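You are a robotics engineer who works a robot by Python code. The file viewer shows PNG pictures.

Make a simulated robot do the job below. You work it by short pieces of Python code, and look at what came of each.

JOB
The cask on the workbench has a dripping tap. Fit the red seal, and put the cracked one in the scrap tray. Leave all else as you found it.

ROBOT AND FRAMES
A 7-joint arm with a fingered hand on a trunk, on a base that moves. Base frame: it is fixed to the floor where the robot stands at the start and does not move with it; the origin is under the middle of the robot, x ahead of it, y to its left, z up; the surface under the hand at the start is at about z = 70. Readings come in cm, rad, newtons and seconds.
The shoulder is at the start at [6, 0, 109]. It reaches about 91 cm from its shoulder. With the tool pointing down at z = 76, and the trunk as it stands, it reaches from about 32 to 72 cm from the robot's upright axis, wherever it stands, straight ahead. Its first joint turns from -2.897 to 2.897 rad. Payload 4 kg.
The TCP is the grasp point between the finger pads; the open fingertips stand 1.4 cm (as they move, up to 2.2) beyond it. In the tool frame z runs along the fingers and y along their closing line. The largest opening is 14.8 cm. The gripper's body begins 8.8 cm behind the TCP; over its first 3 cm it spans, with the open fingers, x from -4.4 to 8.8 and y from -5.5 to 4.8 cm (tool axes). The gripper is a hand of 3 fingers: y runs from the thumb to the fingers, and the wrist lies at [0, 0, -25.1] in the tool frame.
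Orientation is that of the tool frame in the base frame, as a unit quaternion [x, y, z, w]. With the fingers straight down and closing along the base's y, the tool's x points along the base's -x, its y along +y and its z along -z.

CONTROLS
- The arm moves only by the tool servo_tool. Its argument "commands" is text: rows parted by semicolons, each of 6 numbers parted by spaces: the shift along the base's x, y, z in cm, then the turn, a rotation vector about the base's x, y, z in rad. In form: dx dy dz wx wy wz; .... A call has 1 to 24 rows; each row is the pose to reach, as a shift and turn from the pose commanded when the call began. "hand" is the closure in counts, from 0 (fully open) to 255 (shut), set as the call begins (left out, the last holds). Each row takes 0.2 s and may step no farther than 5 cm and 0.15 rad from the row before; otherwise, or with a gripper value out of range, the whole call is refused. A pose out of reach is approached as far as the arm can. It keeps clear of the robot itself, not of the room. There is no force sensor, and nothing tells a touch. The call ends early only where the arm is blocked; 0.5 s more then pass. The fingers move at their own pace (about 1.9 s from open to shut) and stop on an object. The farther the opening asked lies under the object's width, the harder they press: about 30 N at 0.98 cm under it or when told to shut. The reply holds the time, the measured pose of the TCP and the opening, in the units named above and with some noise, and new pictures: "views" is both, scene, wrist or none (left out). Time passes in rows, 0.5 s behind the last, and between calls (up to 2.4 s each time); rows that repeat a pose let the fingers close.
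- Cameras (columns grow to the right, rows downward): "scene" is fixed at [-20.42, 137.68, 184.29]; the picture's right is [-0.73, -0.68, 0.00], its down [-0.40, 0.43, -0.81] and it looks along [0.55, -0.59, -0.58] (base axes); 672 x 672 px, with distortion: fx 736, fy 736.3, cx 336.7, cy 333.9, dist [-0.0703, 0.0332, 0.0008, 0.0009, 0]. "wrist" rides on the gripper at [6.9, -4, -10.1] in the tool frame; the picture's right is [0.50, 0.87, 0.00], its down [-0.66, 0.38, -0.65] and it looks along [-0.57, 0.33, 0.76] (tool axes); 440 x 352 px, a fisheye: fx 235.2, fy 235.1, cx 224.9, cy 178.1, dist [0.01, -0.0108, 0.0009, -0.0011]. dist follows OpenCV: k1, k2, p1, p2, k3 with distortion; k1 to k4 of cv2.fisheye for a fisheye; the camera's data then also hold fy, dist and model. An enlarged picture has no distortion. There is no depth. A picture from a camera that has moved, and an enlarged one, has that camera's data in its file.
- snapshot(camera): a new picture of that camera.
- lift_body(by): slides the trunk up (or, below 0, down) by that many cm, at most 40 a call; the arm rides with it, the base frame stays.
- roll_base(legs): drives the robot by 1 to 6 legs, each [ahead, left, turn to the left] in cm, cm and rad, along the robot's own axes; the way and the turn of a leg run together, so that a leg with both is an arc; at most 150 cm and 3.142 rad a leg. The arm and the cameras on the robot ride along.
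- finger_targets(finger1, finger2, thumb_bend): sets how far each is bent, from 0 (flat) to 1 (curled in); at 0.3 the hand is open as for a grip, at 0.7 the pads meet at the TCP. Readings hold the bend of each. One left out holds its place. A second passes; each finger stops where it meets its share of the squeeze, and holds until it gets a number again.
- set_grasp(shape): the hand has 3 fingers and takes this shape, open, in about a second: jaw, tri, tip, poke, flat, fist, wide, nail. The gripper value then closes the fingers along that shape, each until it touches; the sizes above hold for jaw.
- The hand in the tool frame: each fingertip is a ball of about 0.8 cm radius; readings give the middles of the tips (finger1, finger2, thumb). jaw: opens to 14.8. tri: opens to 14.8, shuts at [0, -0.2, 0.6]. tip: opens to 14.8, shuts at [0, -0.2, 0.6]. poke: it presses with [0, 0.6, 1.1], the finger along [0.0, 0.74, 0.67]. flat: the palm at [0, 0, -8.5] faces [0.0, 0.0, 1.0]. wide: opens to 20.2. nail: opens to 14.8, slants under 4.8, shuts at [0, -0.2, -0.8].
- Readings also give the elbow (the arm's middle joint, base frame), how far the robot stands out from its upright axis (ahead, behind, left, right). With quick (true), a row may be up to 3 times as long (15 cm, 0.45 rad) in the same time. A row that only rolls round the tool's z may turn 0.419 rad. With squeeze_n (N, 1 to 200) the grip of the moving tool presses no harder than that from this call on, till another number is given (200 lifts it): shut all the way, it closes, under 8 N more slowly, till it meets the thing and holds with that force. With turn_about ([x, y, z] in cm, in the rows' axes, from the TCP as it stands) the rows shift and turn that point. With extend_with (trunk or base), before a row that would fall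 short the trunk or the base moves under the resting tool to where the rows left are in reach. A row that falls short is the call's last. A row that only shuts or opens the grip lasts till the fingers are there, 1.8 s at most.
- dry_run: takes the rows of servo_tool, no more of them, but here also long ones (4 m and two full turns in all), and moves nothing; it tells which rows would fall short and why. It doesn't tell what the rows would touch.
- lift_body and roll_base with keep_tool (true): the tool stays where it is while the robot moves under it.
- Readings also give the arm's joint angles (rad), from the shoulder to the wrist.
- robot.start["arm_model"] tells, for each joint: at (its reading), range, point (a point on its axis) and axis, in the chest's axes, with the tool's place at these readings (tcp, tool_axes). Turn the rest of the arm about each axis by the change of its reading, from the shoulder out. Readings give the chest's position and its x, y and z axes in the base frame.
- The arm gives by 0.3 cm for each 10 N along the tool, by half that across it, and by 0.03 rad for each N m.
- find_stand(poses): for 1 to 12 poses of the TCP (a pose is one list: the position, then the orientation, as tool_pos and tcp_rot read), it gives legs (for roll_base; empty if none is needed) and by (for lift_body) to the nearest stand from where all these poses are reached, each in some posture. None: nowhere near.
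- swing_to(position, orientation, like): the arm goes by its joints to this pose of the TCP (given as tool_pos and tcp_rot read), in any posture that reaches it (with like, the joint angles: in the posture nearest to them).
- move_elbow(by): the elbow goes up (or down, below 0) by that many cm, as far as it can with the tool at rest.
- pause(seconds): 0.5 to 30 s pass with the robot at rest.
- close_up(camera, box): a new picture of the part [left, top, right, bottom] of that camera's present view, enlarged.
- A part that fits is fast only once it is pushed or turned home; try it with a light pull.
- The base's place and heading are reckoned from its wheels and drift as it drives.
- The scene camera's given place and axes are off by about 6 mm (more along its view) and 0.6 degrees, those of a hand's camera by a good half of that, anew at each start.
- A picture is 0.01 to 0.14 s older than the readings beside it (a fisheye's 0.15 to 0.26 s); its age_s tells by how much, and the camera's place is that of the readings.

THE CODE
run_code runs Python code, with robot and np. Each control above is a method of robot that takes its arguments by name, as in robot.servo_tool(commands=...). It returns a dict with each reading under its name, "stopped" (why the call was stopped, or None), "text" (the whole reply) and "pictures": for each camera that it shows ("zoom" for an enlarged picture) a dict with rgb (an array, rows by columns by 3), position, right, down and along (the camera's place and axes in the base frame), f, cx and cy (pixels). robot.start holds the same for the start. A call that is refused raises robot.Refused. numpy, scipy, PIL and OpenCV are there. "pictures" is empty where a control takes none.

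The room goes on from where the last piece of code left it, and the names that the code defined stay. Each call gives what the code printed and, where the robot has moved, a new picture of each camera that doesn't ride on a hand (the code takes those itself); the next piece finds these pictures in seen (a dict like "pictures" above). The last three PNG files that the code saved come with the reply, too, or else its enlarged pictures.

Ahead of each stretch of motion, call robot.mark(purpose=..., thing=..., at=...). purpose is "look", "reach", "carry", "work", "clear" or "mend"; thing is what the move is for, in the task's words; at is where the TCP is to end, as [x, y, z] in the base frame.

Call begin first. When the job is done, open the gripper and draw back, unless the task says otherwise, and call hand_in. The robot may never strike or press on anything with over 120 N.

Request:
begin()

```text
The code runs in /workdir/runs/start0.
time_s: 0.0
tool_pos: [39.51, -1.18, 116.58]
tcp_rot: [0.001, 1.0, 0.0, 0.0]
gripper_width: 14.8
shape: jaw
bend: [0.3, 0.3, 0.3]
fingertips: [[7.11, 4.08, 0.61], [-7.13, 4.07, 0.59], [0.03, -8.18, 0.65]]
joint angles: [-0.325, -0.082, -0.337, 1.798, -0.028, 1.421, -1.578]
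elbow: [7.32, -0.82, 142.79]
trunk travel left (down, up): [-52.5, 6.5]
robot x, y, heading: [-0.12, 0.03, 0.002]
stands out: [47.8, 28.5, 34.0, 26.1]
chest position: [-0.01, -0.02, 108.94]
chest axes: [[1.0, 0.0, 0.0], [0.0, 1.0, -0.0001], [0.0, 0.0001, 1.0]]
at 0 s; pictures: scene
```

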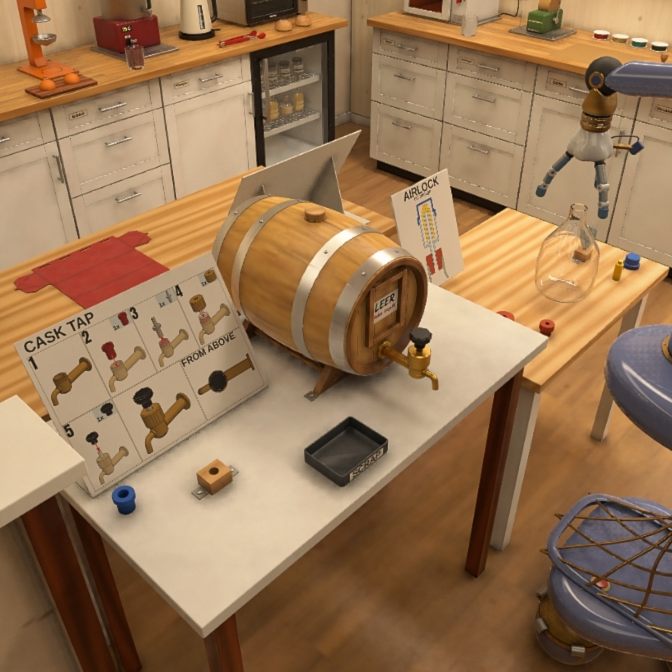

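```python
print(robot.start.keys())
print(robot.start['arm_model'])
from PIL import Image
def save(p,name):
    Image.fromarray(p['rgb']).save(name)
r=robot.close_up(camera='scene',box=[10,245,280,505]); save(r['pictures']['zoom'],'z1.png'); print({k:v for k,v in r['pictures']['zoom'].items() if k!='rgb'}, r['pictures']['zoom']['rgb'].shape)
r=robot.close_up(camera='scene',box=[345,295,457,407]); save(r['pictures']['zoom'],'z2.png')
r=robot.close_up(camera='scene',box=[480,190,672,382]); save(r['pictures']['zoom'],'z3.png')
```

```text
dict_keys(['stopped', 'text', 'time_s', 'tool_pos', 'tcp_rot', 'gripper_width', 'shape', 'bend', 'fingertips', 'joint angles', 'elbow', 'trunk travel left (down, up)', 'robot x, y, heading', 'stands out', 'chest position', 'chest axes', 'pictures', 'arm_model'])
{'at': [-0.32411, -0.08116, -0.33615, 1.79734, -0.02705, 1.42105, -1.57795], 'range': [[-2.86234, 2.86234], [-1.46608, 2.05949], [-2.56563, 2.56563], [0.03491, 2.56563], [-2.86234, 2.86234], [-2.00713, 2.00713], [-3.00197, 3.00197]], 'point': [[6.0, -0.01, -16.17], [6.0, -0.01, 0.02], [5.22, -0.27, 10.08], [7.05, -0.93, 33.85], [17.83, -1.1, 35.91], [39.57, -1.26, 32.63], [39.57, -1.26, 25.63]], 'axis': [[0.0, 0.0001, -1.0], [-0.3184, 0.948, 0.0001], [-0.0769, -0.0259, 0.9967], [0.0111, 0.9996, 0.0268], [0.9888, -0.007, -0.1492], [0.0071, 1.0, 0.0], [0.0, 0.0, -1.0]], 'slides': [False, False, False, False, False, False, False], 'tcp': [39.57, -1.26, 7.56], 'tool_axes': [[-1.0, 0.0, 0.0], [0.0, 1.0, 0.0], [0.0, 0.0, -1.0]]}
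{'position': array([-20.42, 137.68, 184.29]), 'right': array([-0.7315, -0.6818,  0.    ]), 'down': array([-0.3988,  0.4278, -0.8112]), 'along': array([ 0.5531, -0.5934, -0.5848]), 'f': 1794.4, 'cx': 810.1, 'cy': 234.1, 'age_s': 0.056} (672, 672, 3)
at 0 s; pictures: z1.png, z2.png, z3.png
```

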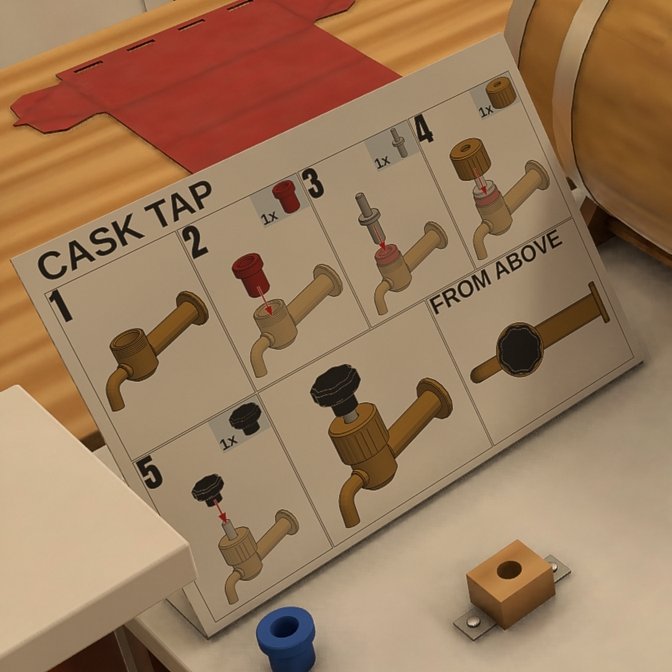

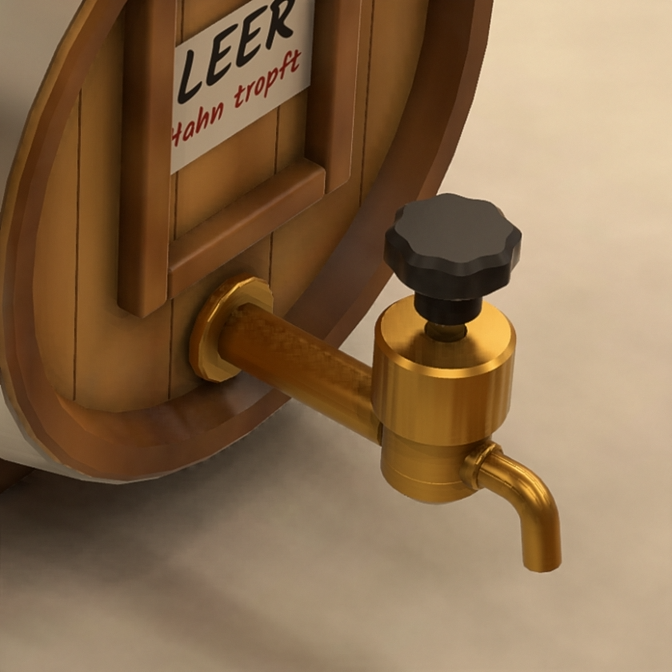

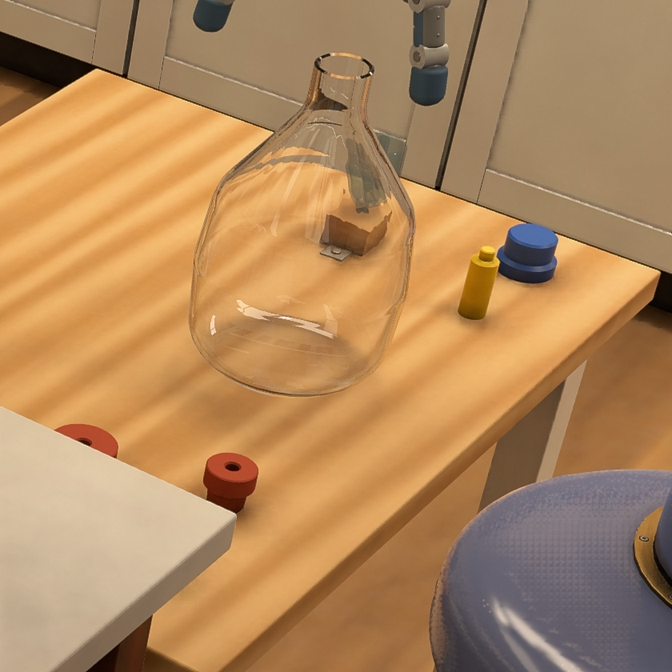

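```python
def zoom(box,name,cam='scene'):
    r=robot.close_up(camera=cam,box=box); p=r['pictures']['zoom']; save(p,name); return p
Z={}
Z['red']=zoom([470,270,582,382],'z1.png')
Z['air']=zoom([370,160,500,290],'z2.png')
Z['blue']=zoom([95,420,255,580],'z3.png')
```

```text
at 0 s; pictures: z1.png, z2.png, z3.png
```

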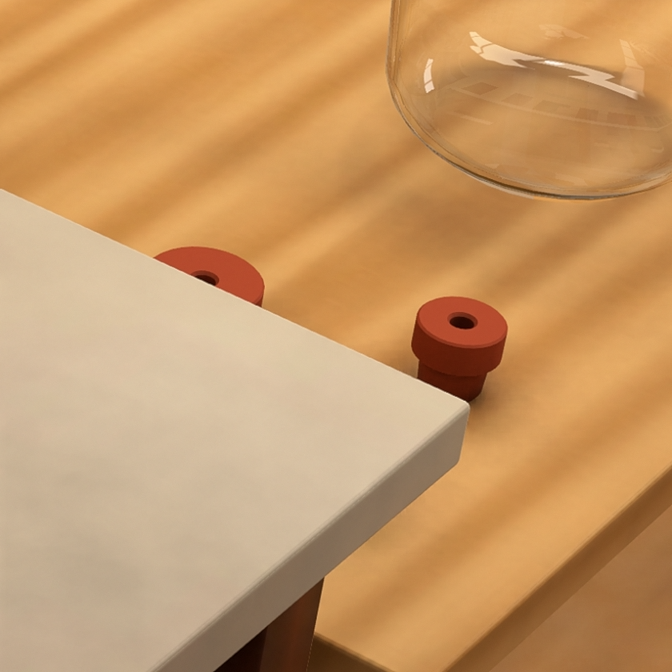

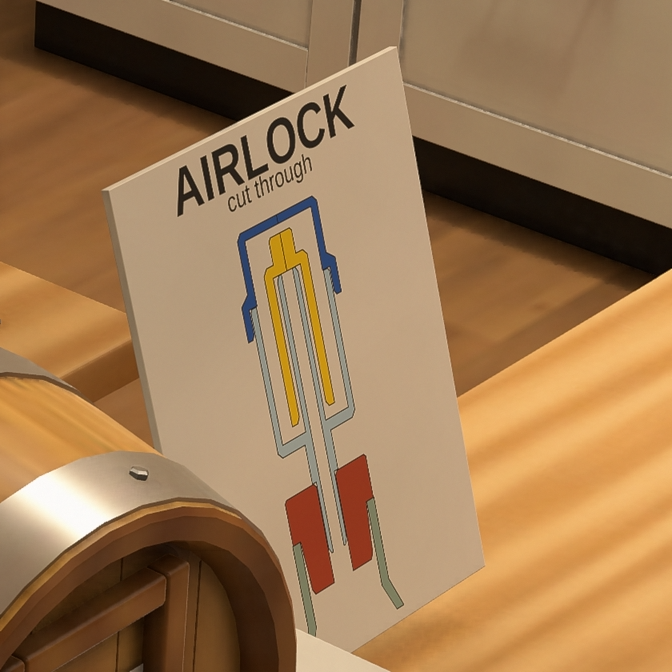

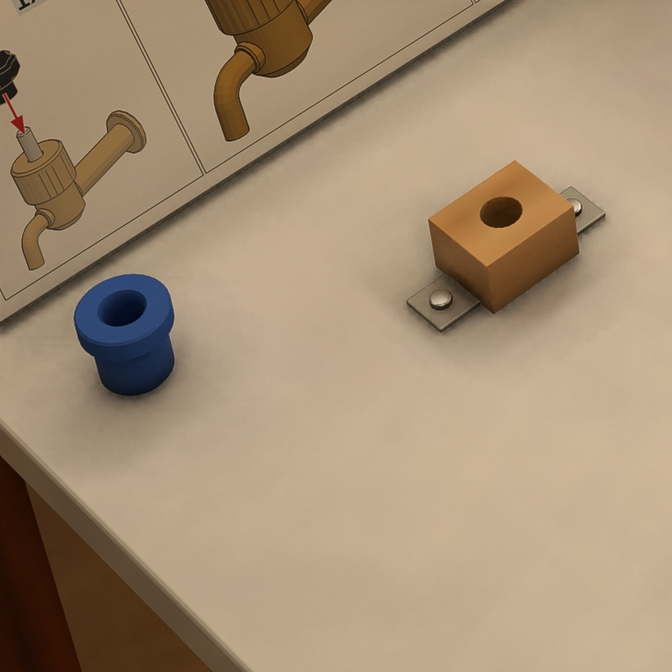

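```python
r=robot.snapshot(camera='wrist'); p=r['pictures']['wrist']; print({k:v for k,v in p.items() if k!='rgb'})
W0=p
Image.fromarray(p['rgb']).resize((1320,1056),Image.LANCZOS).save('w.png')
r=robot.snapshot(camera='scene'); S0=r['pictures']['scene']; print({k:v for k,v in S0.items() if k!='rgb'})
Image.fromarray(S0['rgb']).resize((1344,1344),Image.LANCZOS).save('s.png')
```

```text
{'position': array([ 32.65,  -5.2 , 126.61]), 'right': array([-5.007e-01,  8.656e-01,  5.000e-04]), 'down': array([0.6558, 0.3789, 0.653 ]), 'along': array([ 0.565 ,  0.3274, -0.7574]), 'f': 235.2, 'cx': 224.9, 'cy': 178.1, 'fy': 235.1, 'dist': array([ 0.01  , -0.0108,  0.0009, -0.0011]), 'model': 'fisheye', 'age_s': 0.216}
{'position': array([-20.42, 137.68, 184.29]), 'right': array([-0.7315, -0.6818,  0.    ]), 'down': array([-0.3988,  0.4278, -0.8112]), 'along': array([ 0.5531, -0.5934, -0.5848]), 'f': 736.0, 'cx': 336.7, 'cy': 333.9, 'fy': 736.3, 'dist': array([-0.0703,  0.0332,  0.0008,  0.0009,  0.    ]), 'model': 'radial', 'age_s': 0.056}
at 0 s; pictures: w.png, s.png
```

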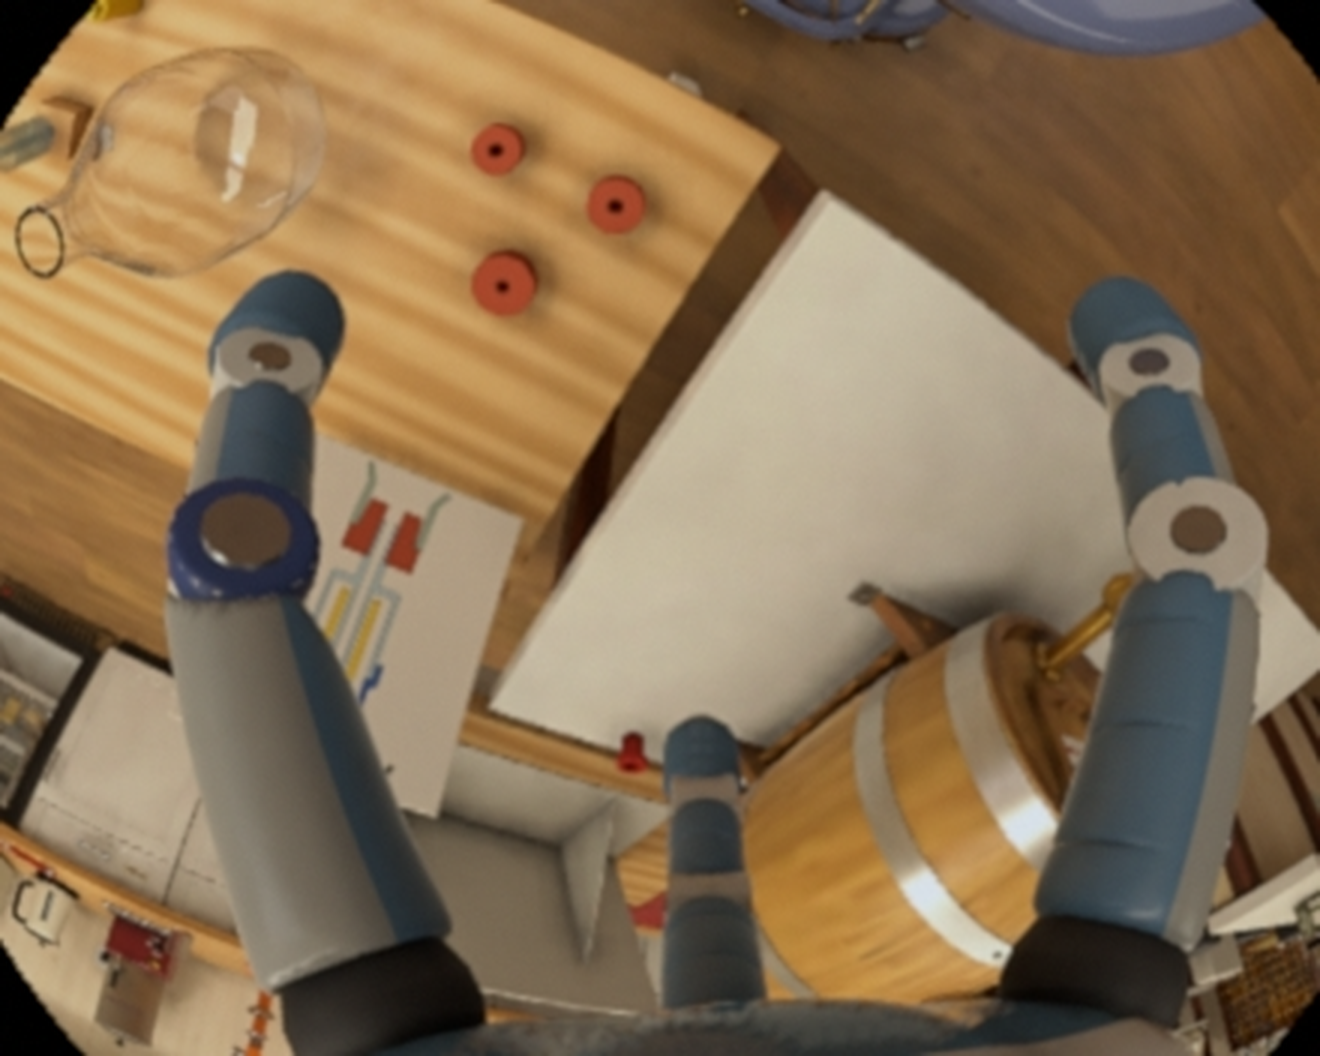

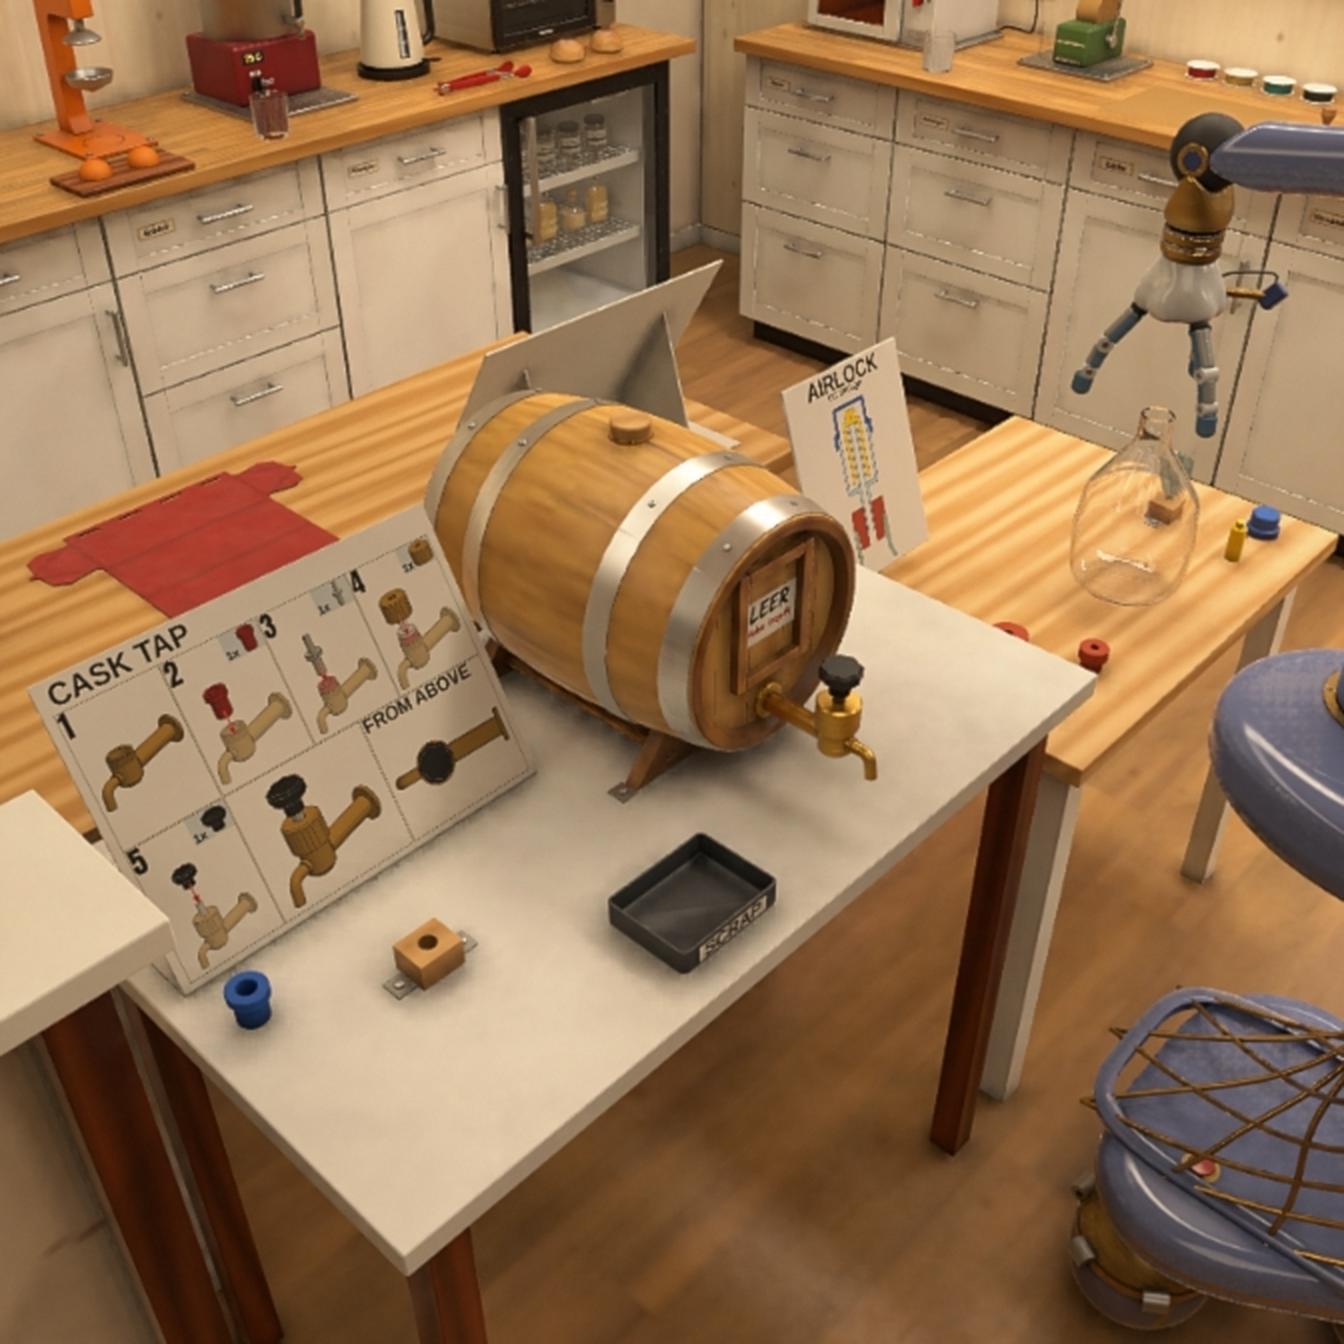

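```python
import cv2
from scipy.spatial.transform import Rotation as Rot
np.set_printoptions(precision=3,suppress=True,linewidth=150)
def camR(p): return np.array([p['right'],p['down'],p['along']]).T
def ray(p,u,v):
    K=np.array([[p['f'],0,p['cx']],[0,p.get('fy',p['f']),p['cy']],[0,0,1.]])
    pt=np.array([[[u,v]]],float)
    m=p.get('model')
    if m=='fisheye':
        x=(u-p['cx'])/p['f']; y=(v-p['cy'])/p['fy']; td=np.hypot(x,y); k=p['dist']; t=td
        for _ in range(30):
            t=td/(1+k[0]*t**2+k[1]*t**4+k[2]*t**6+k[3]*t**8)
        d=np.array([x/max(td,1e-9)*np.sin(t),y/max(td,1e-9)*np.sin(t),np.cos(t)])
    elif m=='radial':
        n=cv2.undistortPoints(pt,K,np.array(p['dist']))[0,0]; d=np.array([n[0],n[1],1])
    else:
        d=np.array([(u-p['cx'])/p['f'],(v-p['cy'])/p['f'],1])
    d=camR(p)@d
    return np.array(p['position'],float),d/np.linalg.norm(d)
def proj(p,X):
    c=camR(p).T@(np.array(X,float)-p['position']); m=p.get('model')
    if m=='fisheye':
        r=np.hypot(c[0],c[1]); t=np.arctan2(r,c[2]); k=p['dist']; td=t*(1+k[0]*t**2+k[1]*t**4+k[2]*t**6+k[3]*t**8)
        return np.array([p['cx']+p['f']*td*c[0]/r,p['cy']+p['fy']*td*c[1]/r])
    if m=='radial':
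        K=np.array([[p['f'],0,p['cx']],[0,p['fy'],p['cy']],[0,0,1.]])
        return cv2.projectPoints(c[None],np.zeros(3),np.zeros(3),K,np.array(p['dist']))[0][0,0]
    return np.array([p['cx']+p['f']*c[0]/c[2],p['cy']+p['f']*c[1]/c[2]])
def onz(p,u,v,z):
    o,d=ray(p,u,v); return o+d*(z-o[2])/d[2]
def tri(*rs):
    A=np.zeros((3,3));b=np.zeros(3)
    for o,d in rs:
        M=np.eye(3)-np.outer(d,d);A+=M;b+=M@o
    X=np.linalg.solve(A,b)
    return X,[round(float(np.linalg.norm(np.cross(X-o,d))),2) for o,d in rs]
def w3(u,v): return ray(W0,(u+.5)/3-.5,(v+.5)/3-.5)
def s2(u,v): return ray(S0,(u+.5)/2-.5,(v+.5)/2-.5)
print('corner',tri(w3(826,194),ray(Z['red'],468,403)))
print('bung small top',tri(w3(496,150),ray(Z['red'],462,321)))
print('bung big top',tri(w3(503,286),ray(Z['red'],205,280)))
print('flange',tri(w3(1047,660),s2(768,698)))
Z['wseal']=zoom([180,220,240,280],'z1.png','wrist')
Z['wtap']=zoom([325,170,405,250],'z2.png','wrist')
print({k:v for k,v in Z['wseal'].items() if k!='rgb'})
```

```text
corner (array([36.129,  6.688, 86.533]), [0.06, 0.06])
bung small top (array([ 45.46 , -12.131,  76.37 ]), [0.24, 0.24])
bung big top (array([55.076, -7.248, 76.374]), [0.04, 0.04])
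flange (array([54.241, 43.067, 93.54 ]), [0.43, 0.43])
{'position': array([ 32.65,  -5.2 , 126.61]), 'right': array([-0.501,  0.866,  0.001]), 'down': array([0.656, 0.379, 0.653]), 'along': array([ 0.565,  0.327, -0.757]), 'f': 1528.0, 'cx': 324.9, 'cy': -275.6, 'age_s': 0.216}
at 0 s; pictures: z1.png, z2.png
```

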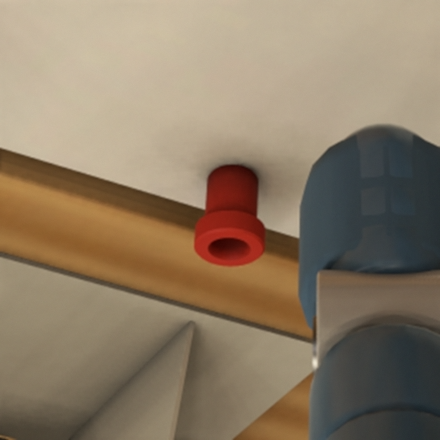

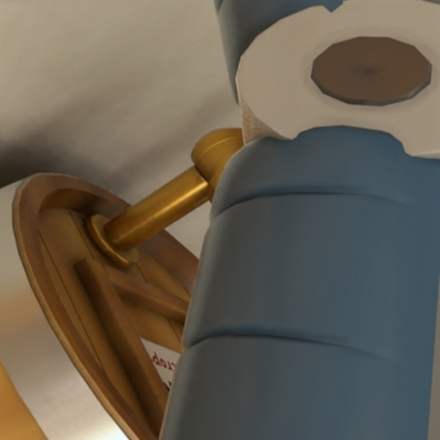

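```python
zt=86.5
def sz(u,v,z): return onz(S0,(u+.5)/2-.5,(v+.5)/2-.5,z)
def wz(u,v,z): return onz(W0,(u+.5)/3-.5,(v+.5)/3-.5,z)
print('bench corners',sz(1094,675,zt),sz(406,1258,zt),wz(491,708,zt),wz(826,194,zt), wz(1318,632,zt))
print('left edge',sz(120,985,zt))
print('red seal base',onz(Z['wseal'],232,177,zt))
print('blue base',onz(Z['blue'],136,365,zt))
for n,(u,v) in dict(a=(609,897),b=(702,834),c=(776,880),d=(686,949)).items(): print('tray top',n,sz(u,v,zt+2.5))
print('tray bottom', sz(686,971,zt))
print('block',sz(428,942,zt+3),sz(398,988,zt),sz(468,942,zt))
print('board',sz(187,993,zt),sz(537,773,zt))
print('foot',sz(621,791,zt),wz(862,594,zt))
Z['tap']=zoom([365,305,477,417],'z1.png')
Z['tray']=zoom([290,395,402,507],'z2.png')
Z['board']=zoom([120,370,232,482],'z3.png')
```

```text
bench corners [36.337  6.898 86.5  ] [ 35.927 106.181  86.5  ] [91.695  7.548 86.5  ] [36.192  6.719 86.5  ] [35.402 92.06  86.5  ]
left edge [ 75.295 106.813  86.5  ]
red seal base [88.81  22.322 86.5  ]
blue base [ 63.746 100.561  86.5  ]
tray top a [49.729 71.104 89.   ]
tray top b [49.234 59.004 89.   ]
tray top c [40.009 59.015 89.   ]
tray top d [40.242 71.047 89.   ]
tray bottom [40.043 71.246 86.5  ]
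block [57.022 86.287 89.5  ] [57.108 89.999 86.5  ] [56.826 82.168 86.5  ]
board [ 70.147 103.184  86.5  ] [69.807 61.662 86.5  ]
foot [61.444 57.757 86.5  ] [60.403 28.77  86.5  ]
at 0 s; pictures: z1.png, z2.png, z3.png
```

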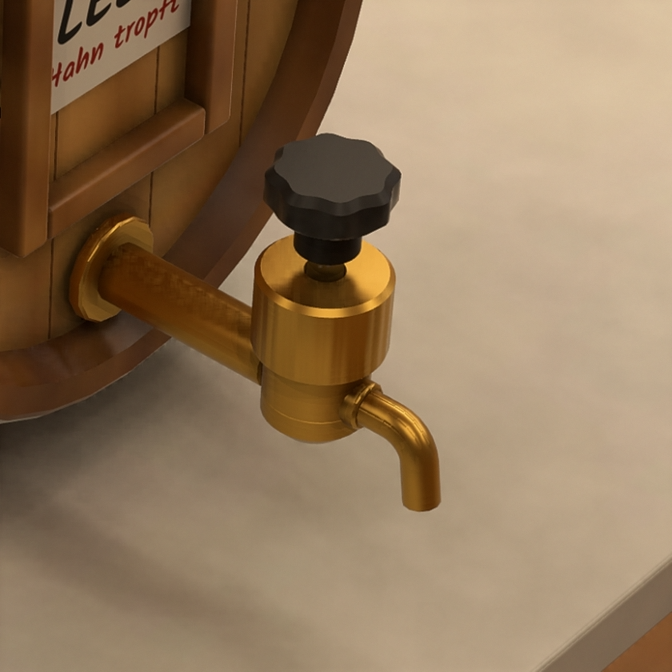

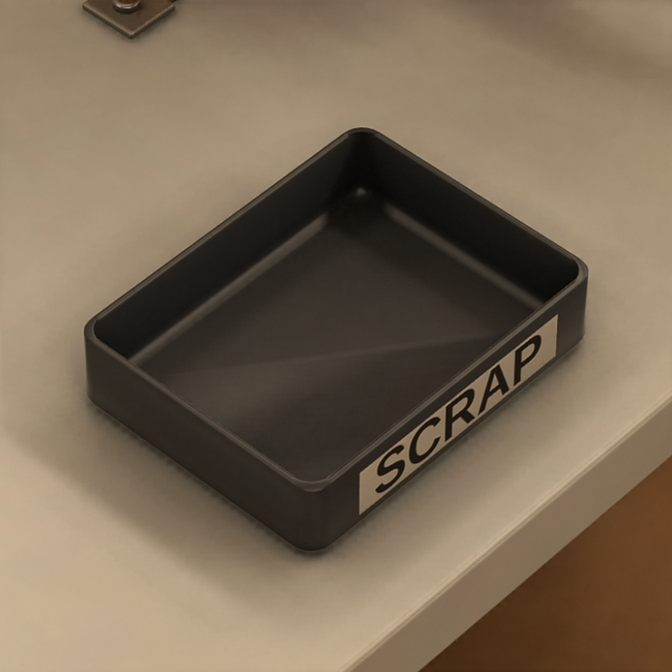

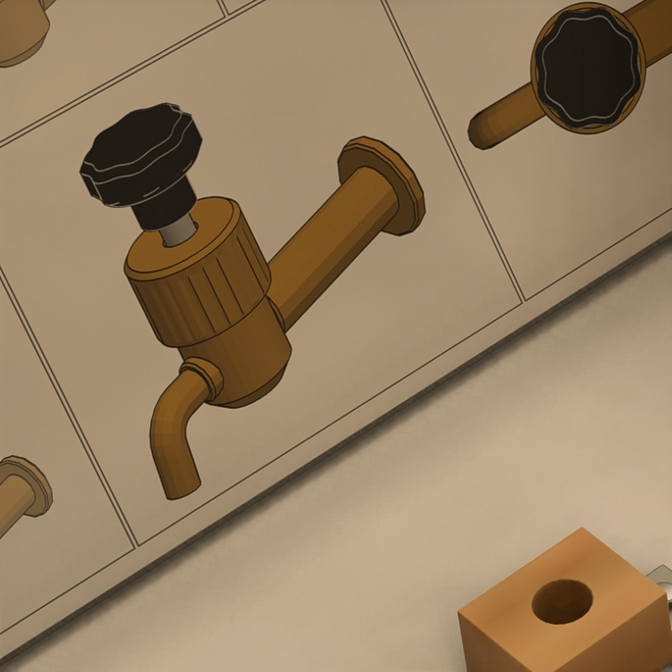

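```python
zoom([70,300,182,412],'z1.png');zoom([140,255,252,367],'z2.png');zoom([45,385,157,497],'z3.png')
```

```text
at 0 s; pictures: z1.png, z2.png, z3.png
```

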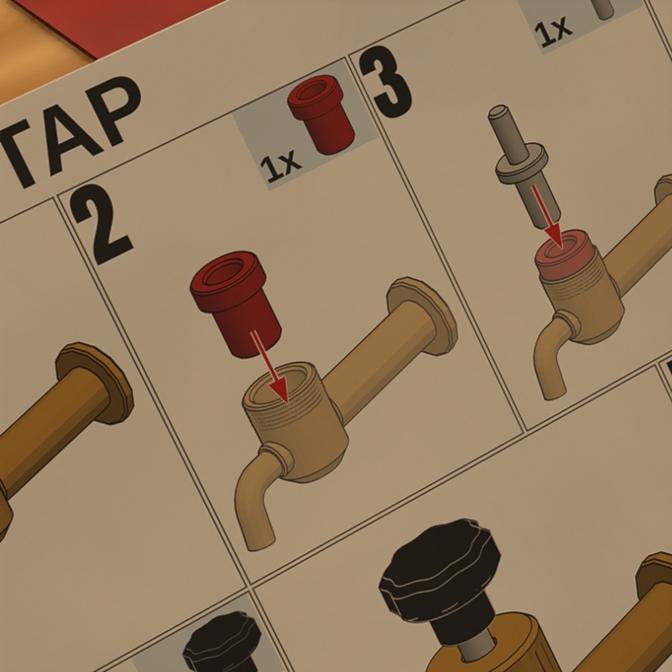

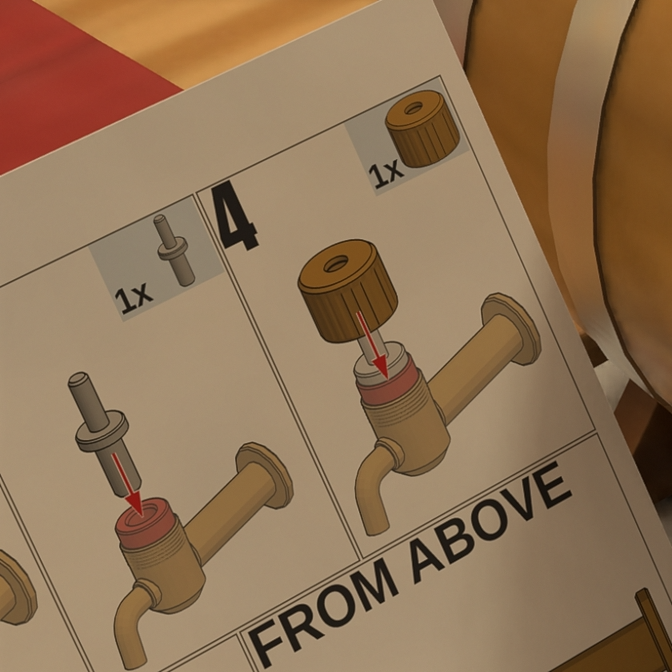

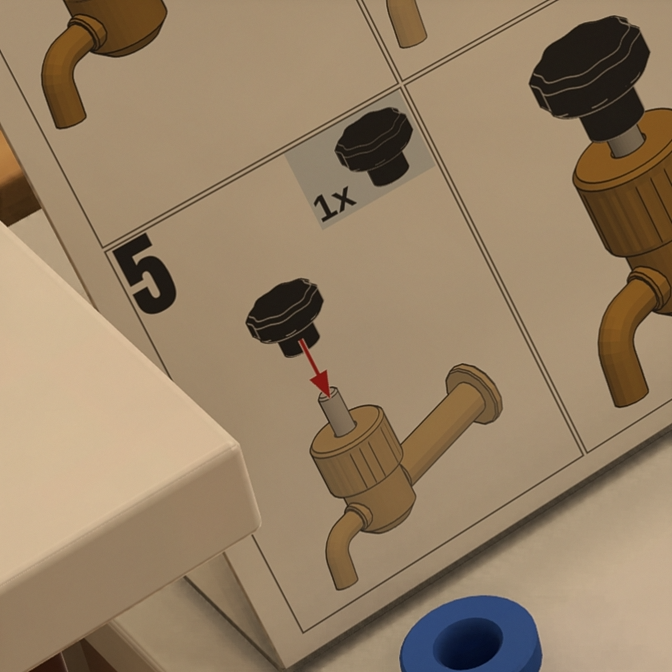

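```python
def ony(p,u,v,y):
    o,d=ray(p,u,v); return o+d*(y-o[1])/d[1]
def onx(p,u,v,x):
    o,d=ray(p,u,v); return o+d*(x-o[0])/d[0]
T=Z['tap']
for n,(u,v) in dict(knobtop=(333,170),nuttop=(325,272),flange=(115,270),spout=(421,503)).items(): print(n,ony(T,u,v,43.2))
Z['face']=zoom([325,235,475,385],'z1.png')
Z['rob']=zoom([500,300,672,672],'z2.png')
Z['hand']=zoom([520,50,672,230],'z3.png')
for z in (75,80,85,90,95): print(z,sz(1210,740,z),sz(1260,845,z), sz(1300,650,z), wz(1130,55,z),wz(1000,15,z),wz(1260,15,z))
```

```text
knobtop [ 45.691  43.2   102.104]
nuttop [45.675 43.2   98.027]
flange [54.354 43.2   93.642]
spout [41.105 43.2   90.865]
75 [25.957 -6.295 75.   ] [13.274  7.147 75.   ] [ 25.934 -32.011  75.   ] [12.373 22.835 75.   ] [17.858 12.649 75.   ] [-1.497 30.352 75.   ]
80 [23.835  0.292 80.   ] [11.732 13.119 80.   ] [ 23.813 -24.247  80.   ] [14.338 20.119 80.   ] [19.291 10.92  80.   ] [ 1.812 26.908 80.   ]
85 [21.713  6.879 85.   ] [10.191 19.091 85.   ] [ 21.693 -16.484  85.   ] [16.302 17.403 85.   ] [20.724  9.191 85.   ] [ 5.12  23.464 85.   ]
90 [19.592 13.466 90.   ] [ 8.649 25.063 90.   ] [19.572 -8.721 90.   ] [18.267 14.687 90.   ] [22.157  7.462 90.   ] [ 8.428 20.019 90.   ]
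95 [17.47  20.053 95.   ] [ 7.108 31.035 95.   ] [17.451 -0.957 95.   ] [20.231 11.971 95.   ] [23.59   5.732 95.   ] [11.736 16.575 95.   ]
at 0 s; pictures: z1.png, z2.png, z3.png
```

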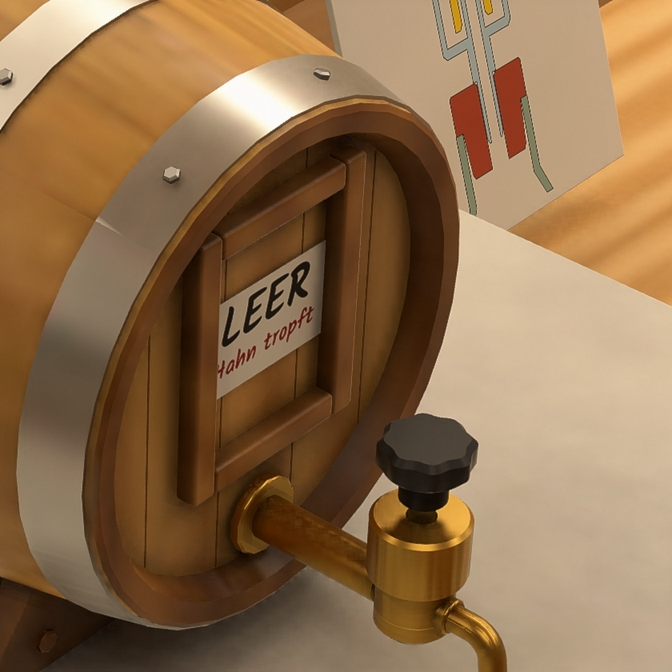

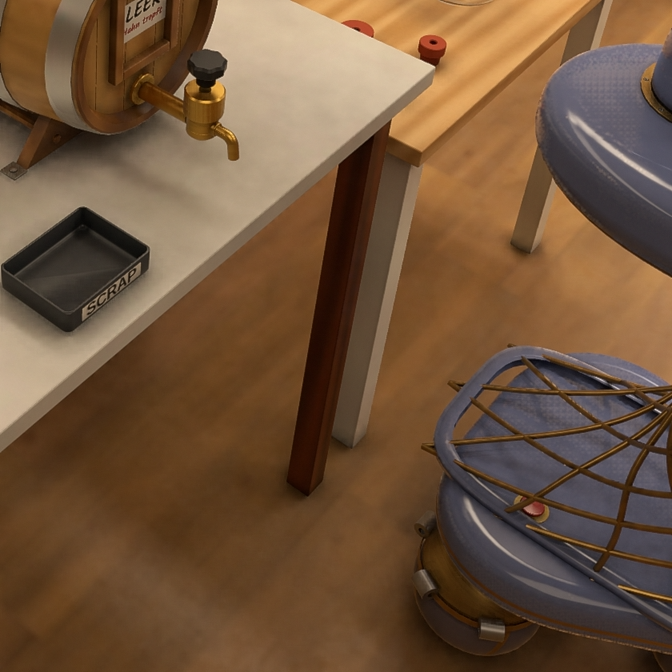

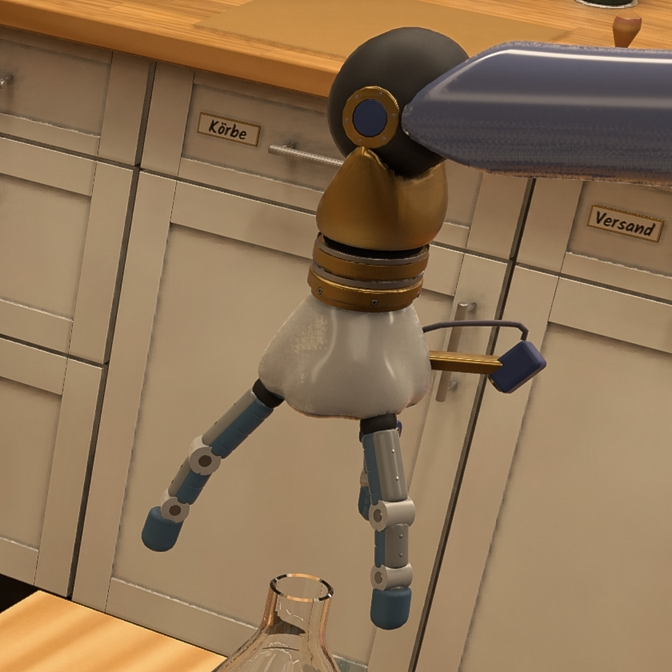

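```python
from PIL import ImageDraw
from scipy.optimize import least_squares
st=robot.start
def toolR(r): return Rot.from_quat(r['tcp_rot']).as_matrix()
def tips(r): return np.array(r['tool_pos'])+np.array(r['fingertips'])@toolR(r).T
tp=tips(st); print(tp)
print([proj(Z['hand'],t) for t in tp])
print([proj(W0,t)*3+1 for t in tp])
# rim outer edge
pts=[(361,98),(420,120),(452,180),(458,240),(440,340),(415,410),(305,570),(250,610),(185,627),(125,605),(92,545),(85,480),(100,390),(135,310),(190,222),(250,155),(305,115)]
def res(q):
    x0,zc,R=q
    return [np.hypot(*(onx(Z['face'],u,v,x0)[1:]-[43.2,zc]))-R for u,v in pts]
s=least_squares(res,[52,101,12]); print(s.x,np.round(s.fun,2))
q=[0,1,0,0]
for poses in ([[45.7,43.2,98]+q,[45.7,43.2,112]+q,[57,86.3,92]+q,[45,65,92]+q],[[88.8,22.3,89.5]+q,[88.8,22.3,94]+q],[[45.7,43.2,98]+q,[45.7,43.2,112]+q,[57,86.3,92]+q,[88.8,22.3,89.5]+q],[[45.7,43.2,98]+q,[45.7,43.2,112]+q,[88.8,22.3,89.5]+q]):
    r=robot.find_stand(poses=poses); print(r['text'])
```

```text
[[ 32.408   2.914 115.97 ]
 [ 46.648   2.876 115.99 ]
 [ 39.464  -9.36  115.93 ]]
[array([367.904, 634.007]), array([143.86 , 558.011]), array([354.713, 529.654])]
[array([1081.752,  306.077]), array([674.819, 731.433]), array([275.472, 302.608])]
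[ 53.796 101.926  12.715] [ 0.04 -0.03 -0.02  0.04 -0.05  0.06  0.14  0.04 -0.2  -0.19 -0.04  0.17  0.29 -0.   -0.15 -0.1  -0.  ]
legs: [[15.0, 52.5, 0.0]]
by: 0.0
legs: [[37.5, 45.0, 0.0]]
by: -20.0
legs: None
by: None
legs: None
by: None
at 0 s; pictures: scene
```

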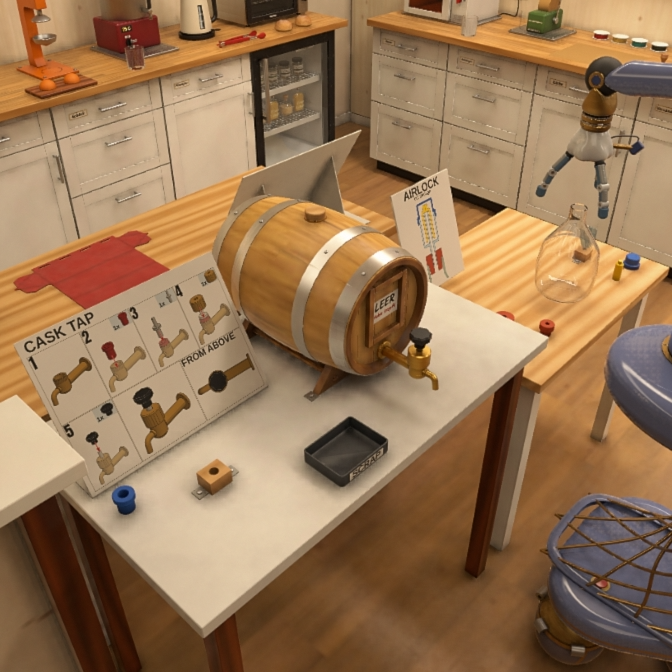

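```python
Z['wf1']=zoom([345,80,405,140],'z1.png','wrist')
Z['wth']=zoom([65,80,125,140],'z2.png','wrist')
Z['wf2']=zoom([205,225,265,285],'z3.png','wrist')
for k,t in zip(['wf1','wf2','wth'],tp): print(k,proj(Z[k],t),Z[k]['f'],Z[k]['cx'],Z[k]['cy'],Z[k]['along'])
```

```text
wf1 [101.598 212.831] 920.3 -519.5 563.6 [ 0.565  0.327 -0.757]
wf2 [146.762 125.354] 1513.5 148.7 -306.4 [ 0.565  0.327 -0.757]
wth [219.554 186.179] 1061.4 923.8 595.8 [ 0.565  0.327 -0.757]
at 0 s; pictures: z1.png, z2.png, z3.png
```

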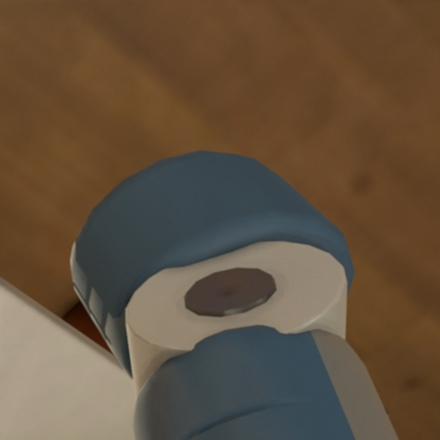

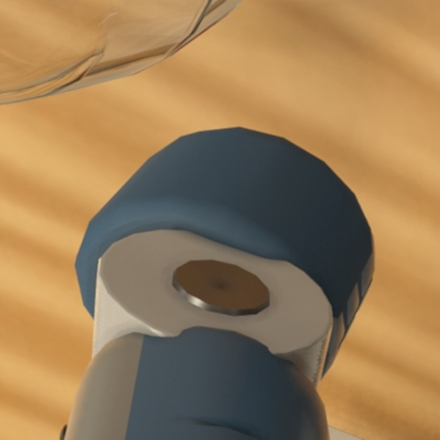

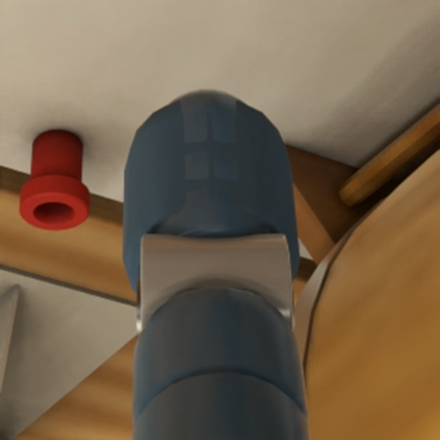

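```python
Z['dome']=zoom([530,310,672,470],'z1.png')
Z['tips0']=zoom([520,130,632,242],'z2.png')
Z['wdome']=zoom([230,0,440,100],'z3.png','wrist')
print([proj(Z['tips0'],t) for t in tp])
```

```text
[array([456.96 , 537.961]), array([ 96.805, 415.796]), array([435.756, 370.211])]
at 0 s; pictures: z1.png, z2.png, z3.png
```

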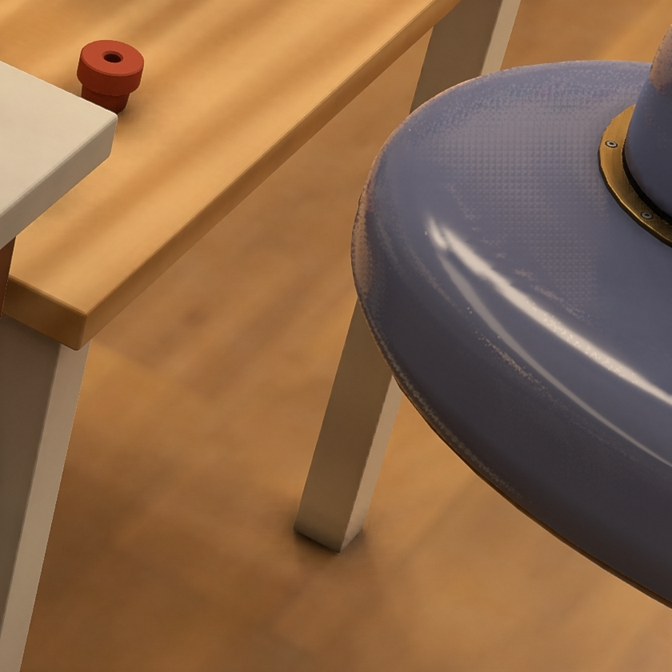

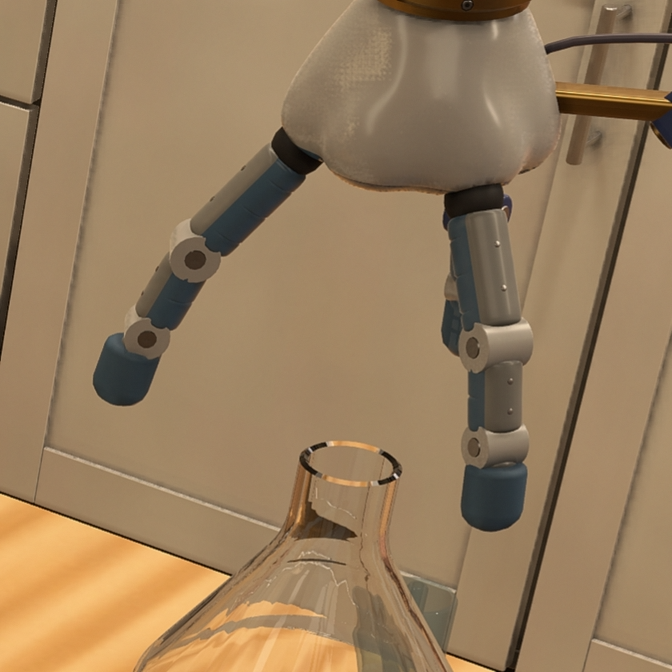

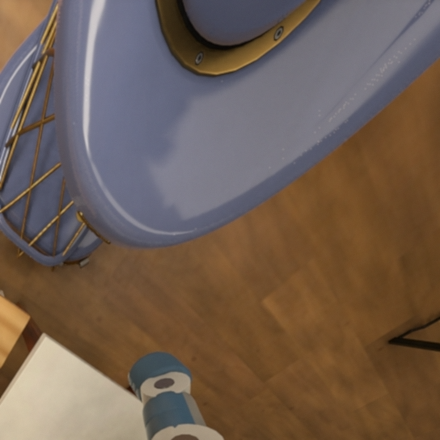

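```python
for z in (84,88,91):
    print(z)
    print(np.array([onz(Z['wdome'],u,v,z)[:2] for u,v in [(58,10),(56,80),(62,160),(80,215),(110,240),(160,247),(220,228),(300,178),(380,115),(435,60)]]).T)
    print(np.array([onz(Z['dome'],u,v,z)[:2] for u,v in [(640,62),(540,62),(450,88),(390,135),(358,210),(353,280),(390,372),(470,460),(570,540),(665,603)]]).T)
print('ring',onz(Z['wdome'],215,75,92.8),onz(Z['dome'],600,160,92.8))
print('airlock table', [sz(u,v,72.5) for u,v in [(1016,416),(1342,533),(1080,768)]], wz(778,148,72.5),wz(520,562,72.5))
print('back table',[sz(u,v,80) for u,v in [(522,332),(790,445)]])
print('legs',sz(950,1152,0),sz(1000,1100,0),sz(1197,880,0))
print('wheel',sz(1135,1310,3),sz(1085,1100,30),sz(1200,990,30))
print('cask top',sz(630,425,118),ony(S0,315,212,43.2),ony(S0,250,200,43.2))
```

```text
84
[[13.388 16.218 19.862 22.121 21.731 18.509 13.025  5.58  -0.749 -4.454]
 [-9.287 -7.086 -2.961  2.358  7.98  15.036 20.585 24.521 26.435 26.448]]
[[ 18.205  22.393  25.022  25.458  23.618  21.06   16.322  10.532   4.669  -0.249]
 [-21.687 -17.783 -11.833  -5.305   2.231   7.953  13.494  16.951  19.021  20.058]]
88
[[15.196 17.761 21.062 23.11  22.756 19.836 14.868  8.122  2.387 -0.971]
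 [-8.904 -6.909 -3.171  1.648  6.742 13.136 18.165 21.731 23.465 23.477]]
[[ 16.664  20.686  23.209  23.628  21.861  19.405  14.857   9.298   3.668  -1.053]
 [-15.33  -11.582  -5.869   0.397   7.633  13.128  18.447  21.766  23.754  24.749]]
91
[[16.552 18.918 21.963 23.851 23.525 20.832 16.249 10.027  4.738  1.641]
 [-8.616 -6.777 -3.329  1.116  5.815 11.711 16.349 19.639 21.238 21.249]]
[[ 15.509  19.405  21.85   22.255  20.544  18.164  13.758   8.372   2.917  -1.657]
 [-10.563  -6.932  -1.397   4.675  11.685  17.008  22.162  25.377  27.303  28.268]]
ring [12.679  4.838 92.8  ] [12.795  2.066 92.8  ]
airlock table [array([ 92.865, -69.933,  72.5  ]), array([ 35.352, -70.2  ,  72.5  ]), array([36.047,  6.088, 72.5  ])] [36.391  5.765 72.5  ] [84.556  5.721 72.5  ]
back table [array([168.105, -24.764,  80.   ]), array([105.203, -23.28 ,  80.   ])]
legs [40.623 12.309  0.   ] [40.375 -0.728  0.   ] [ 40.747 -65.87    0.   ]
wheel [ 7.161 18.445  3.   ] [22.39  14.414 30.   ] [ 20.186 -12.851  30.   ]
cask top [ 73.917  42.928 118.   ] [ 73.574  43.2   118.27 ] [ 93.501  43.2   114.462]
at 0 s; pictures: none, as the robot has not moved
```

```python
from scipy.spatial.transform import Slerp
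from scipy.interpolate import PchipInterpolator, CubicSpline
R0=Rot.from_quat([0,1,0,0])
def ori(yaw=0,tilt=0,az=0):
    # yaw about vertical (deg), then tool z leans by tilt toward azimuth az
    a=np.radians(az); ax=np.array([np.sin(a),-np.cos(a),0])
    return Rot.from_rotvec(ax*np.radians(tilt))*Rot.from_euler('z',yaw,degrees=True)*R0
print(ori(0,20,0).apply([0,0,1]))
C={'p':np.array(st['tool_pos']),'R':R0}
def rowtxt(ps,Rs):
    return '; '.join(' '.join('%.4f'%x for x in list(np.array(p)-C['p'])+list((R*C['R'].inv()).as_rotvec())) for p,R in zip(ps,Rs))
o,d=ray(Z['wseal'],229,246); print('seal top',o+d*(88.8-o[0])/d[0])
for tilt in (10,13,15,17,20):
    r=robot.dry_run(commands=rowtxt([np.array([88.8-10.5,22.3-12,89.5])],[ori(0,tilt,10)])); print(tilt,r['text'])
```

```text
[ 0.342  0.    -0.94 ]
seal top [88.8   22.346 90.021]
10 would fall short: row 1 (row 1: the arm is stretched; short by 3.7 cm and 0.017 rad; no clear posture reaches the last pose from here; it does with the base 10.0 cm ahead and 0.0 to the left; it does with the tool turned by [0.367, -0.367, 0.052] rad about the base axes; with extend_with the robot looks for a place from which the rows are in reach)
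fingertips at the last pose, as now bent (base frame): [[71.5, 14.4, 87.8], [85.4, 14.3, 90.2], [78.5, 2.1, 88.6]]
13 would fall short: row 1 (row 1: the arm is stretched; short by 1.8 cm and 0.0 rad; no clear posture reaches the last pose from here; it does with the base 10.0 cm ahead and 0.0 to the left; it does with the tool turned by [0.0, -0.262, -0.017] rad about the base axes; with extend_with the robot looks for a place from which the rows are in reach)
fingertips at the last pose, as now bent (base frame): [[71.6, 14.4, 87.5], [85.4, 14.3, 90.6], [78.5, 2.1, 88.6]]
15 every row is in reach
fingertips at the last pose, as now bent (base frame): [[71.6, 14.4, 87.3], [85.4, 14.3, 90.9], [78.6, 2.1, 88.5]]
17 every row is in reach
fingertips at the last pose, as now bent (base frame): [[71.7, 14.4, 87.1], [85.3, 14.3, 91.1], [78.6, 2.1, 88.5]]
20 every row is in reach
fingertips at the last pose, as now bent (base frame): [[71.8, 14.4, 86.8], [85.2, 14.3, 91.5], [78.6, 2.1, 88.4]]
at 0 s; pictures: scene
```

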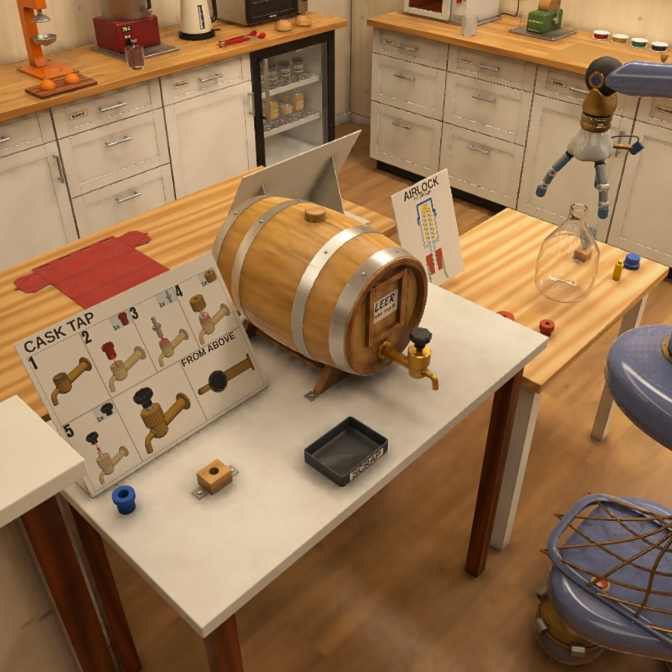

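```python
LOG=[]
def show(r,keys=('time_s','tool_pos','tcp_rot','gripper_width','bend','fingertips','joint angles','robot x, y, heading','stopped')):
    for k in keys:
        if k in r: print(k,r[k],end=' | ')
    print()
def sync(r):
    C['p']=np.array(r['tool_pos'],float); C['R']=Rot.from_quat(r['tcp_rot'])
robot.mark(purpose='reach',thing='red seal',at=[88.8,22.3,89.5])
r=robot.roll_base(legs=[[10.4,12,0]]); print(r['text']); sync(r); r1=r
r=robot.snapshot(camera='wrist'); W1=r['pictures']['wrist']
def big(p,name,k=3): Image.fromarray(p['rgb']).resize((p['rgb'].shape[1]*k,p['rgb'].shape[0]*k),Image.LANCZOS).save(name)
big(W1,'w.png')
def zoom_at(X,half,name,cam='scene',ref=None):
    if cam=='scene': ref=S0
    u,v=proj(ref,X); H,Wd=ref['rgb'].shape[:2]
    u=min(max(u,half),Wd-half); v=min(max(v,half),H-half)
    return zoom([int(round(u-half)),int(round(v-half)),int(round(u+half)),int(round(v+half))],name,cam)
Z['tips1']=zoom_at(np.array(r1['tool_pos'])+[0,0,3],56,'z1.png')
print([proj(Z['tips1'],t) for t in tips(r1)])
Z['wseal1']=zoom_at([88.8,22.3,88.5],30,'z2.png','wrist',W1)
```

```text
time_s: 1.8
tool_pos: [50.11, 10.66, 116.49]
tcp_rot: [0.001, 1.0, 0.0, 0.0]
gripper_width: 14.8
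shape: jaw
bend: [0.3, 0.3, 0.3]
fingertips: [[7.11, 4.08, 0.61], [-7.13, 4.07, 0.59], [0.03, -8.18, 0.65]]
joint angles: [-0.325, -0.082, -0.337, 1.798, -0.028, 1.421, -1.578]
elbow: [17.76, 11.04, 142.32]
trunk travel left (down, up): [-52.5, 6.5]
robot x, y, heading: [10.45, 12.01, -0.002]
stands out: [47.8, 35.2, 33.9, 32.2]
chest position: [10.51, 11.85, 108.94]
chest axes: [[1.0, 0.0003, 0.0001], [-0.0003, 1.0, 0.0001], [-0.0001, -0.0001, 1.0]]
[array([432.311, 535.009]), array([ 87.978, 409.365]), array([442.505, 362.486])]
at 2 s; pictures: scene, w.png, z1.png, z2.png
```

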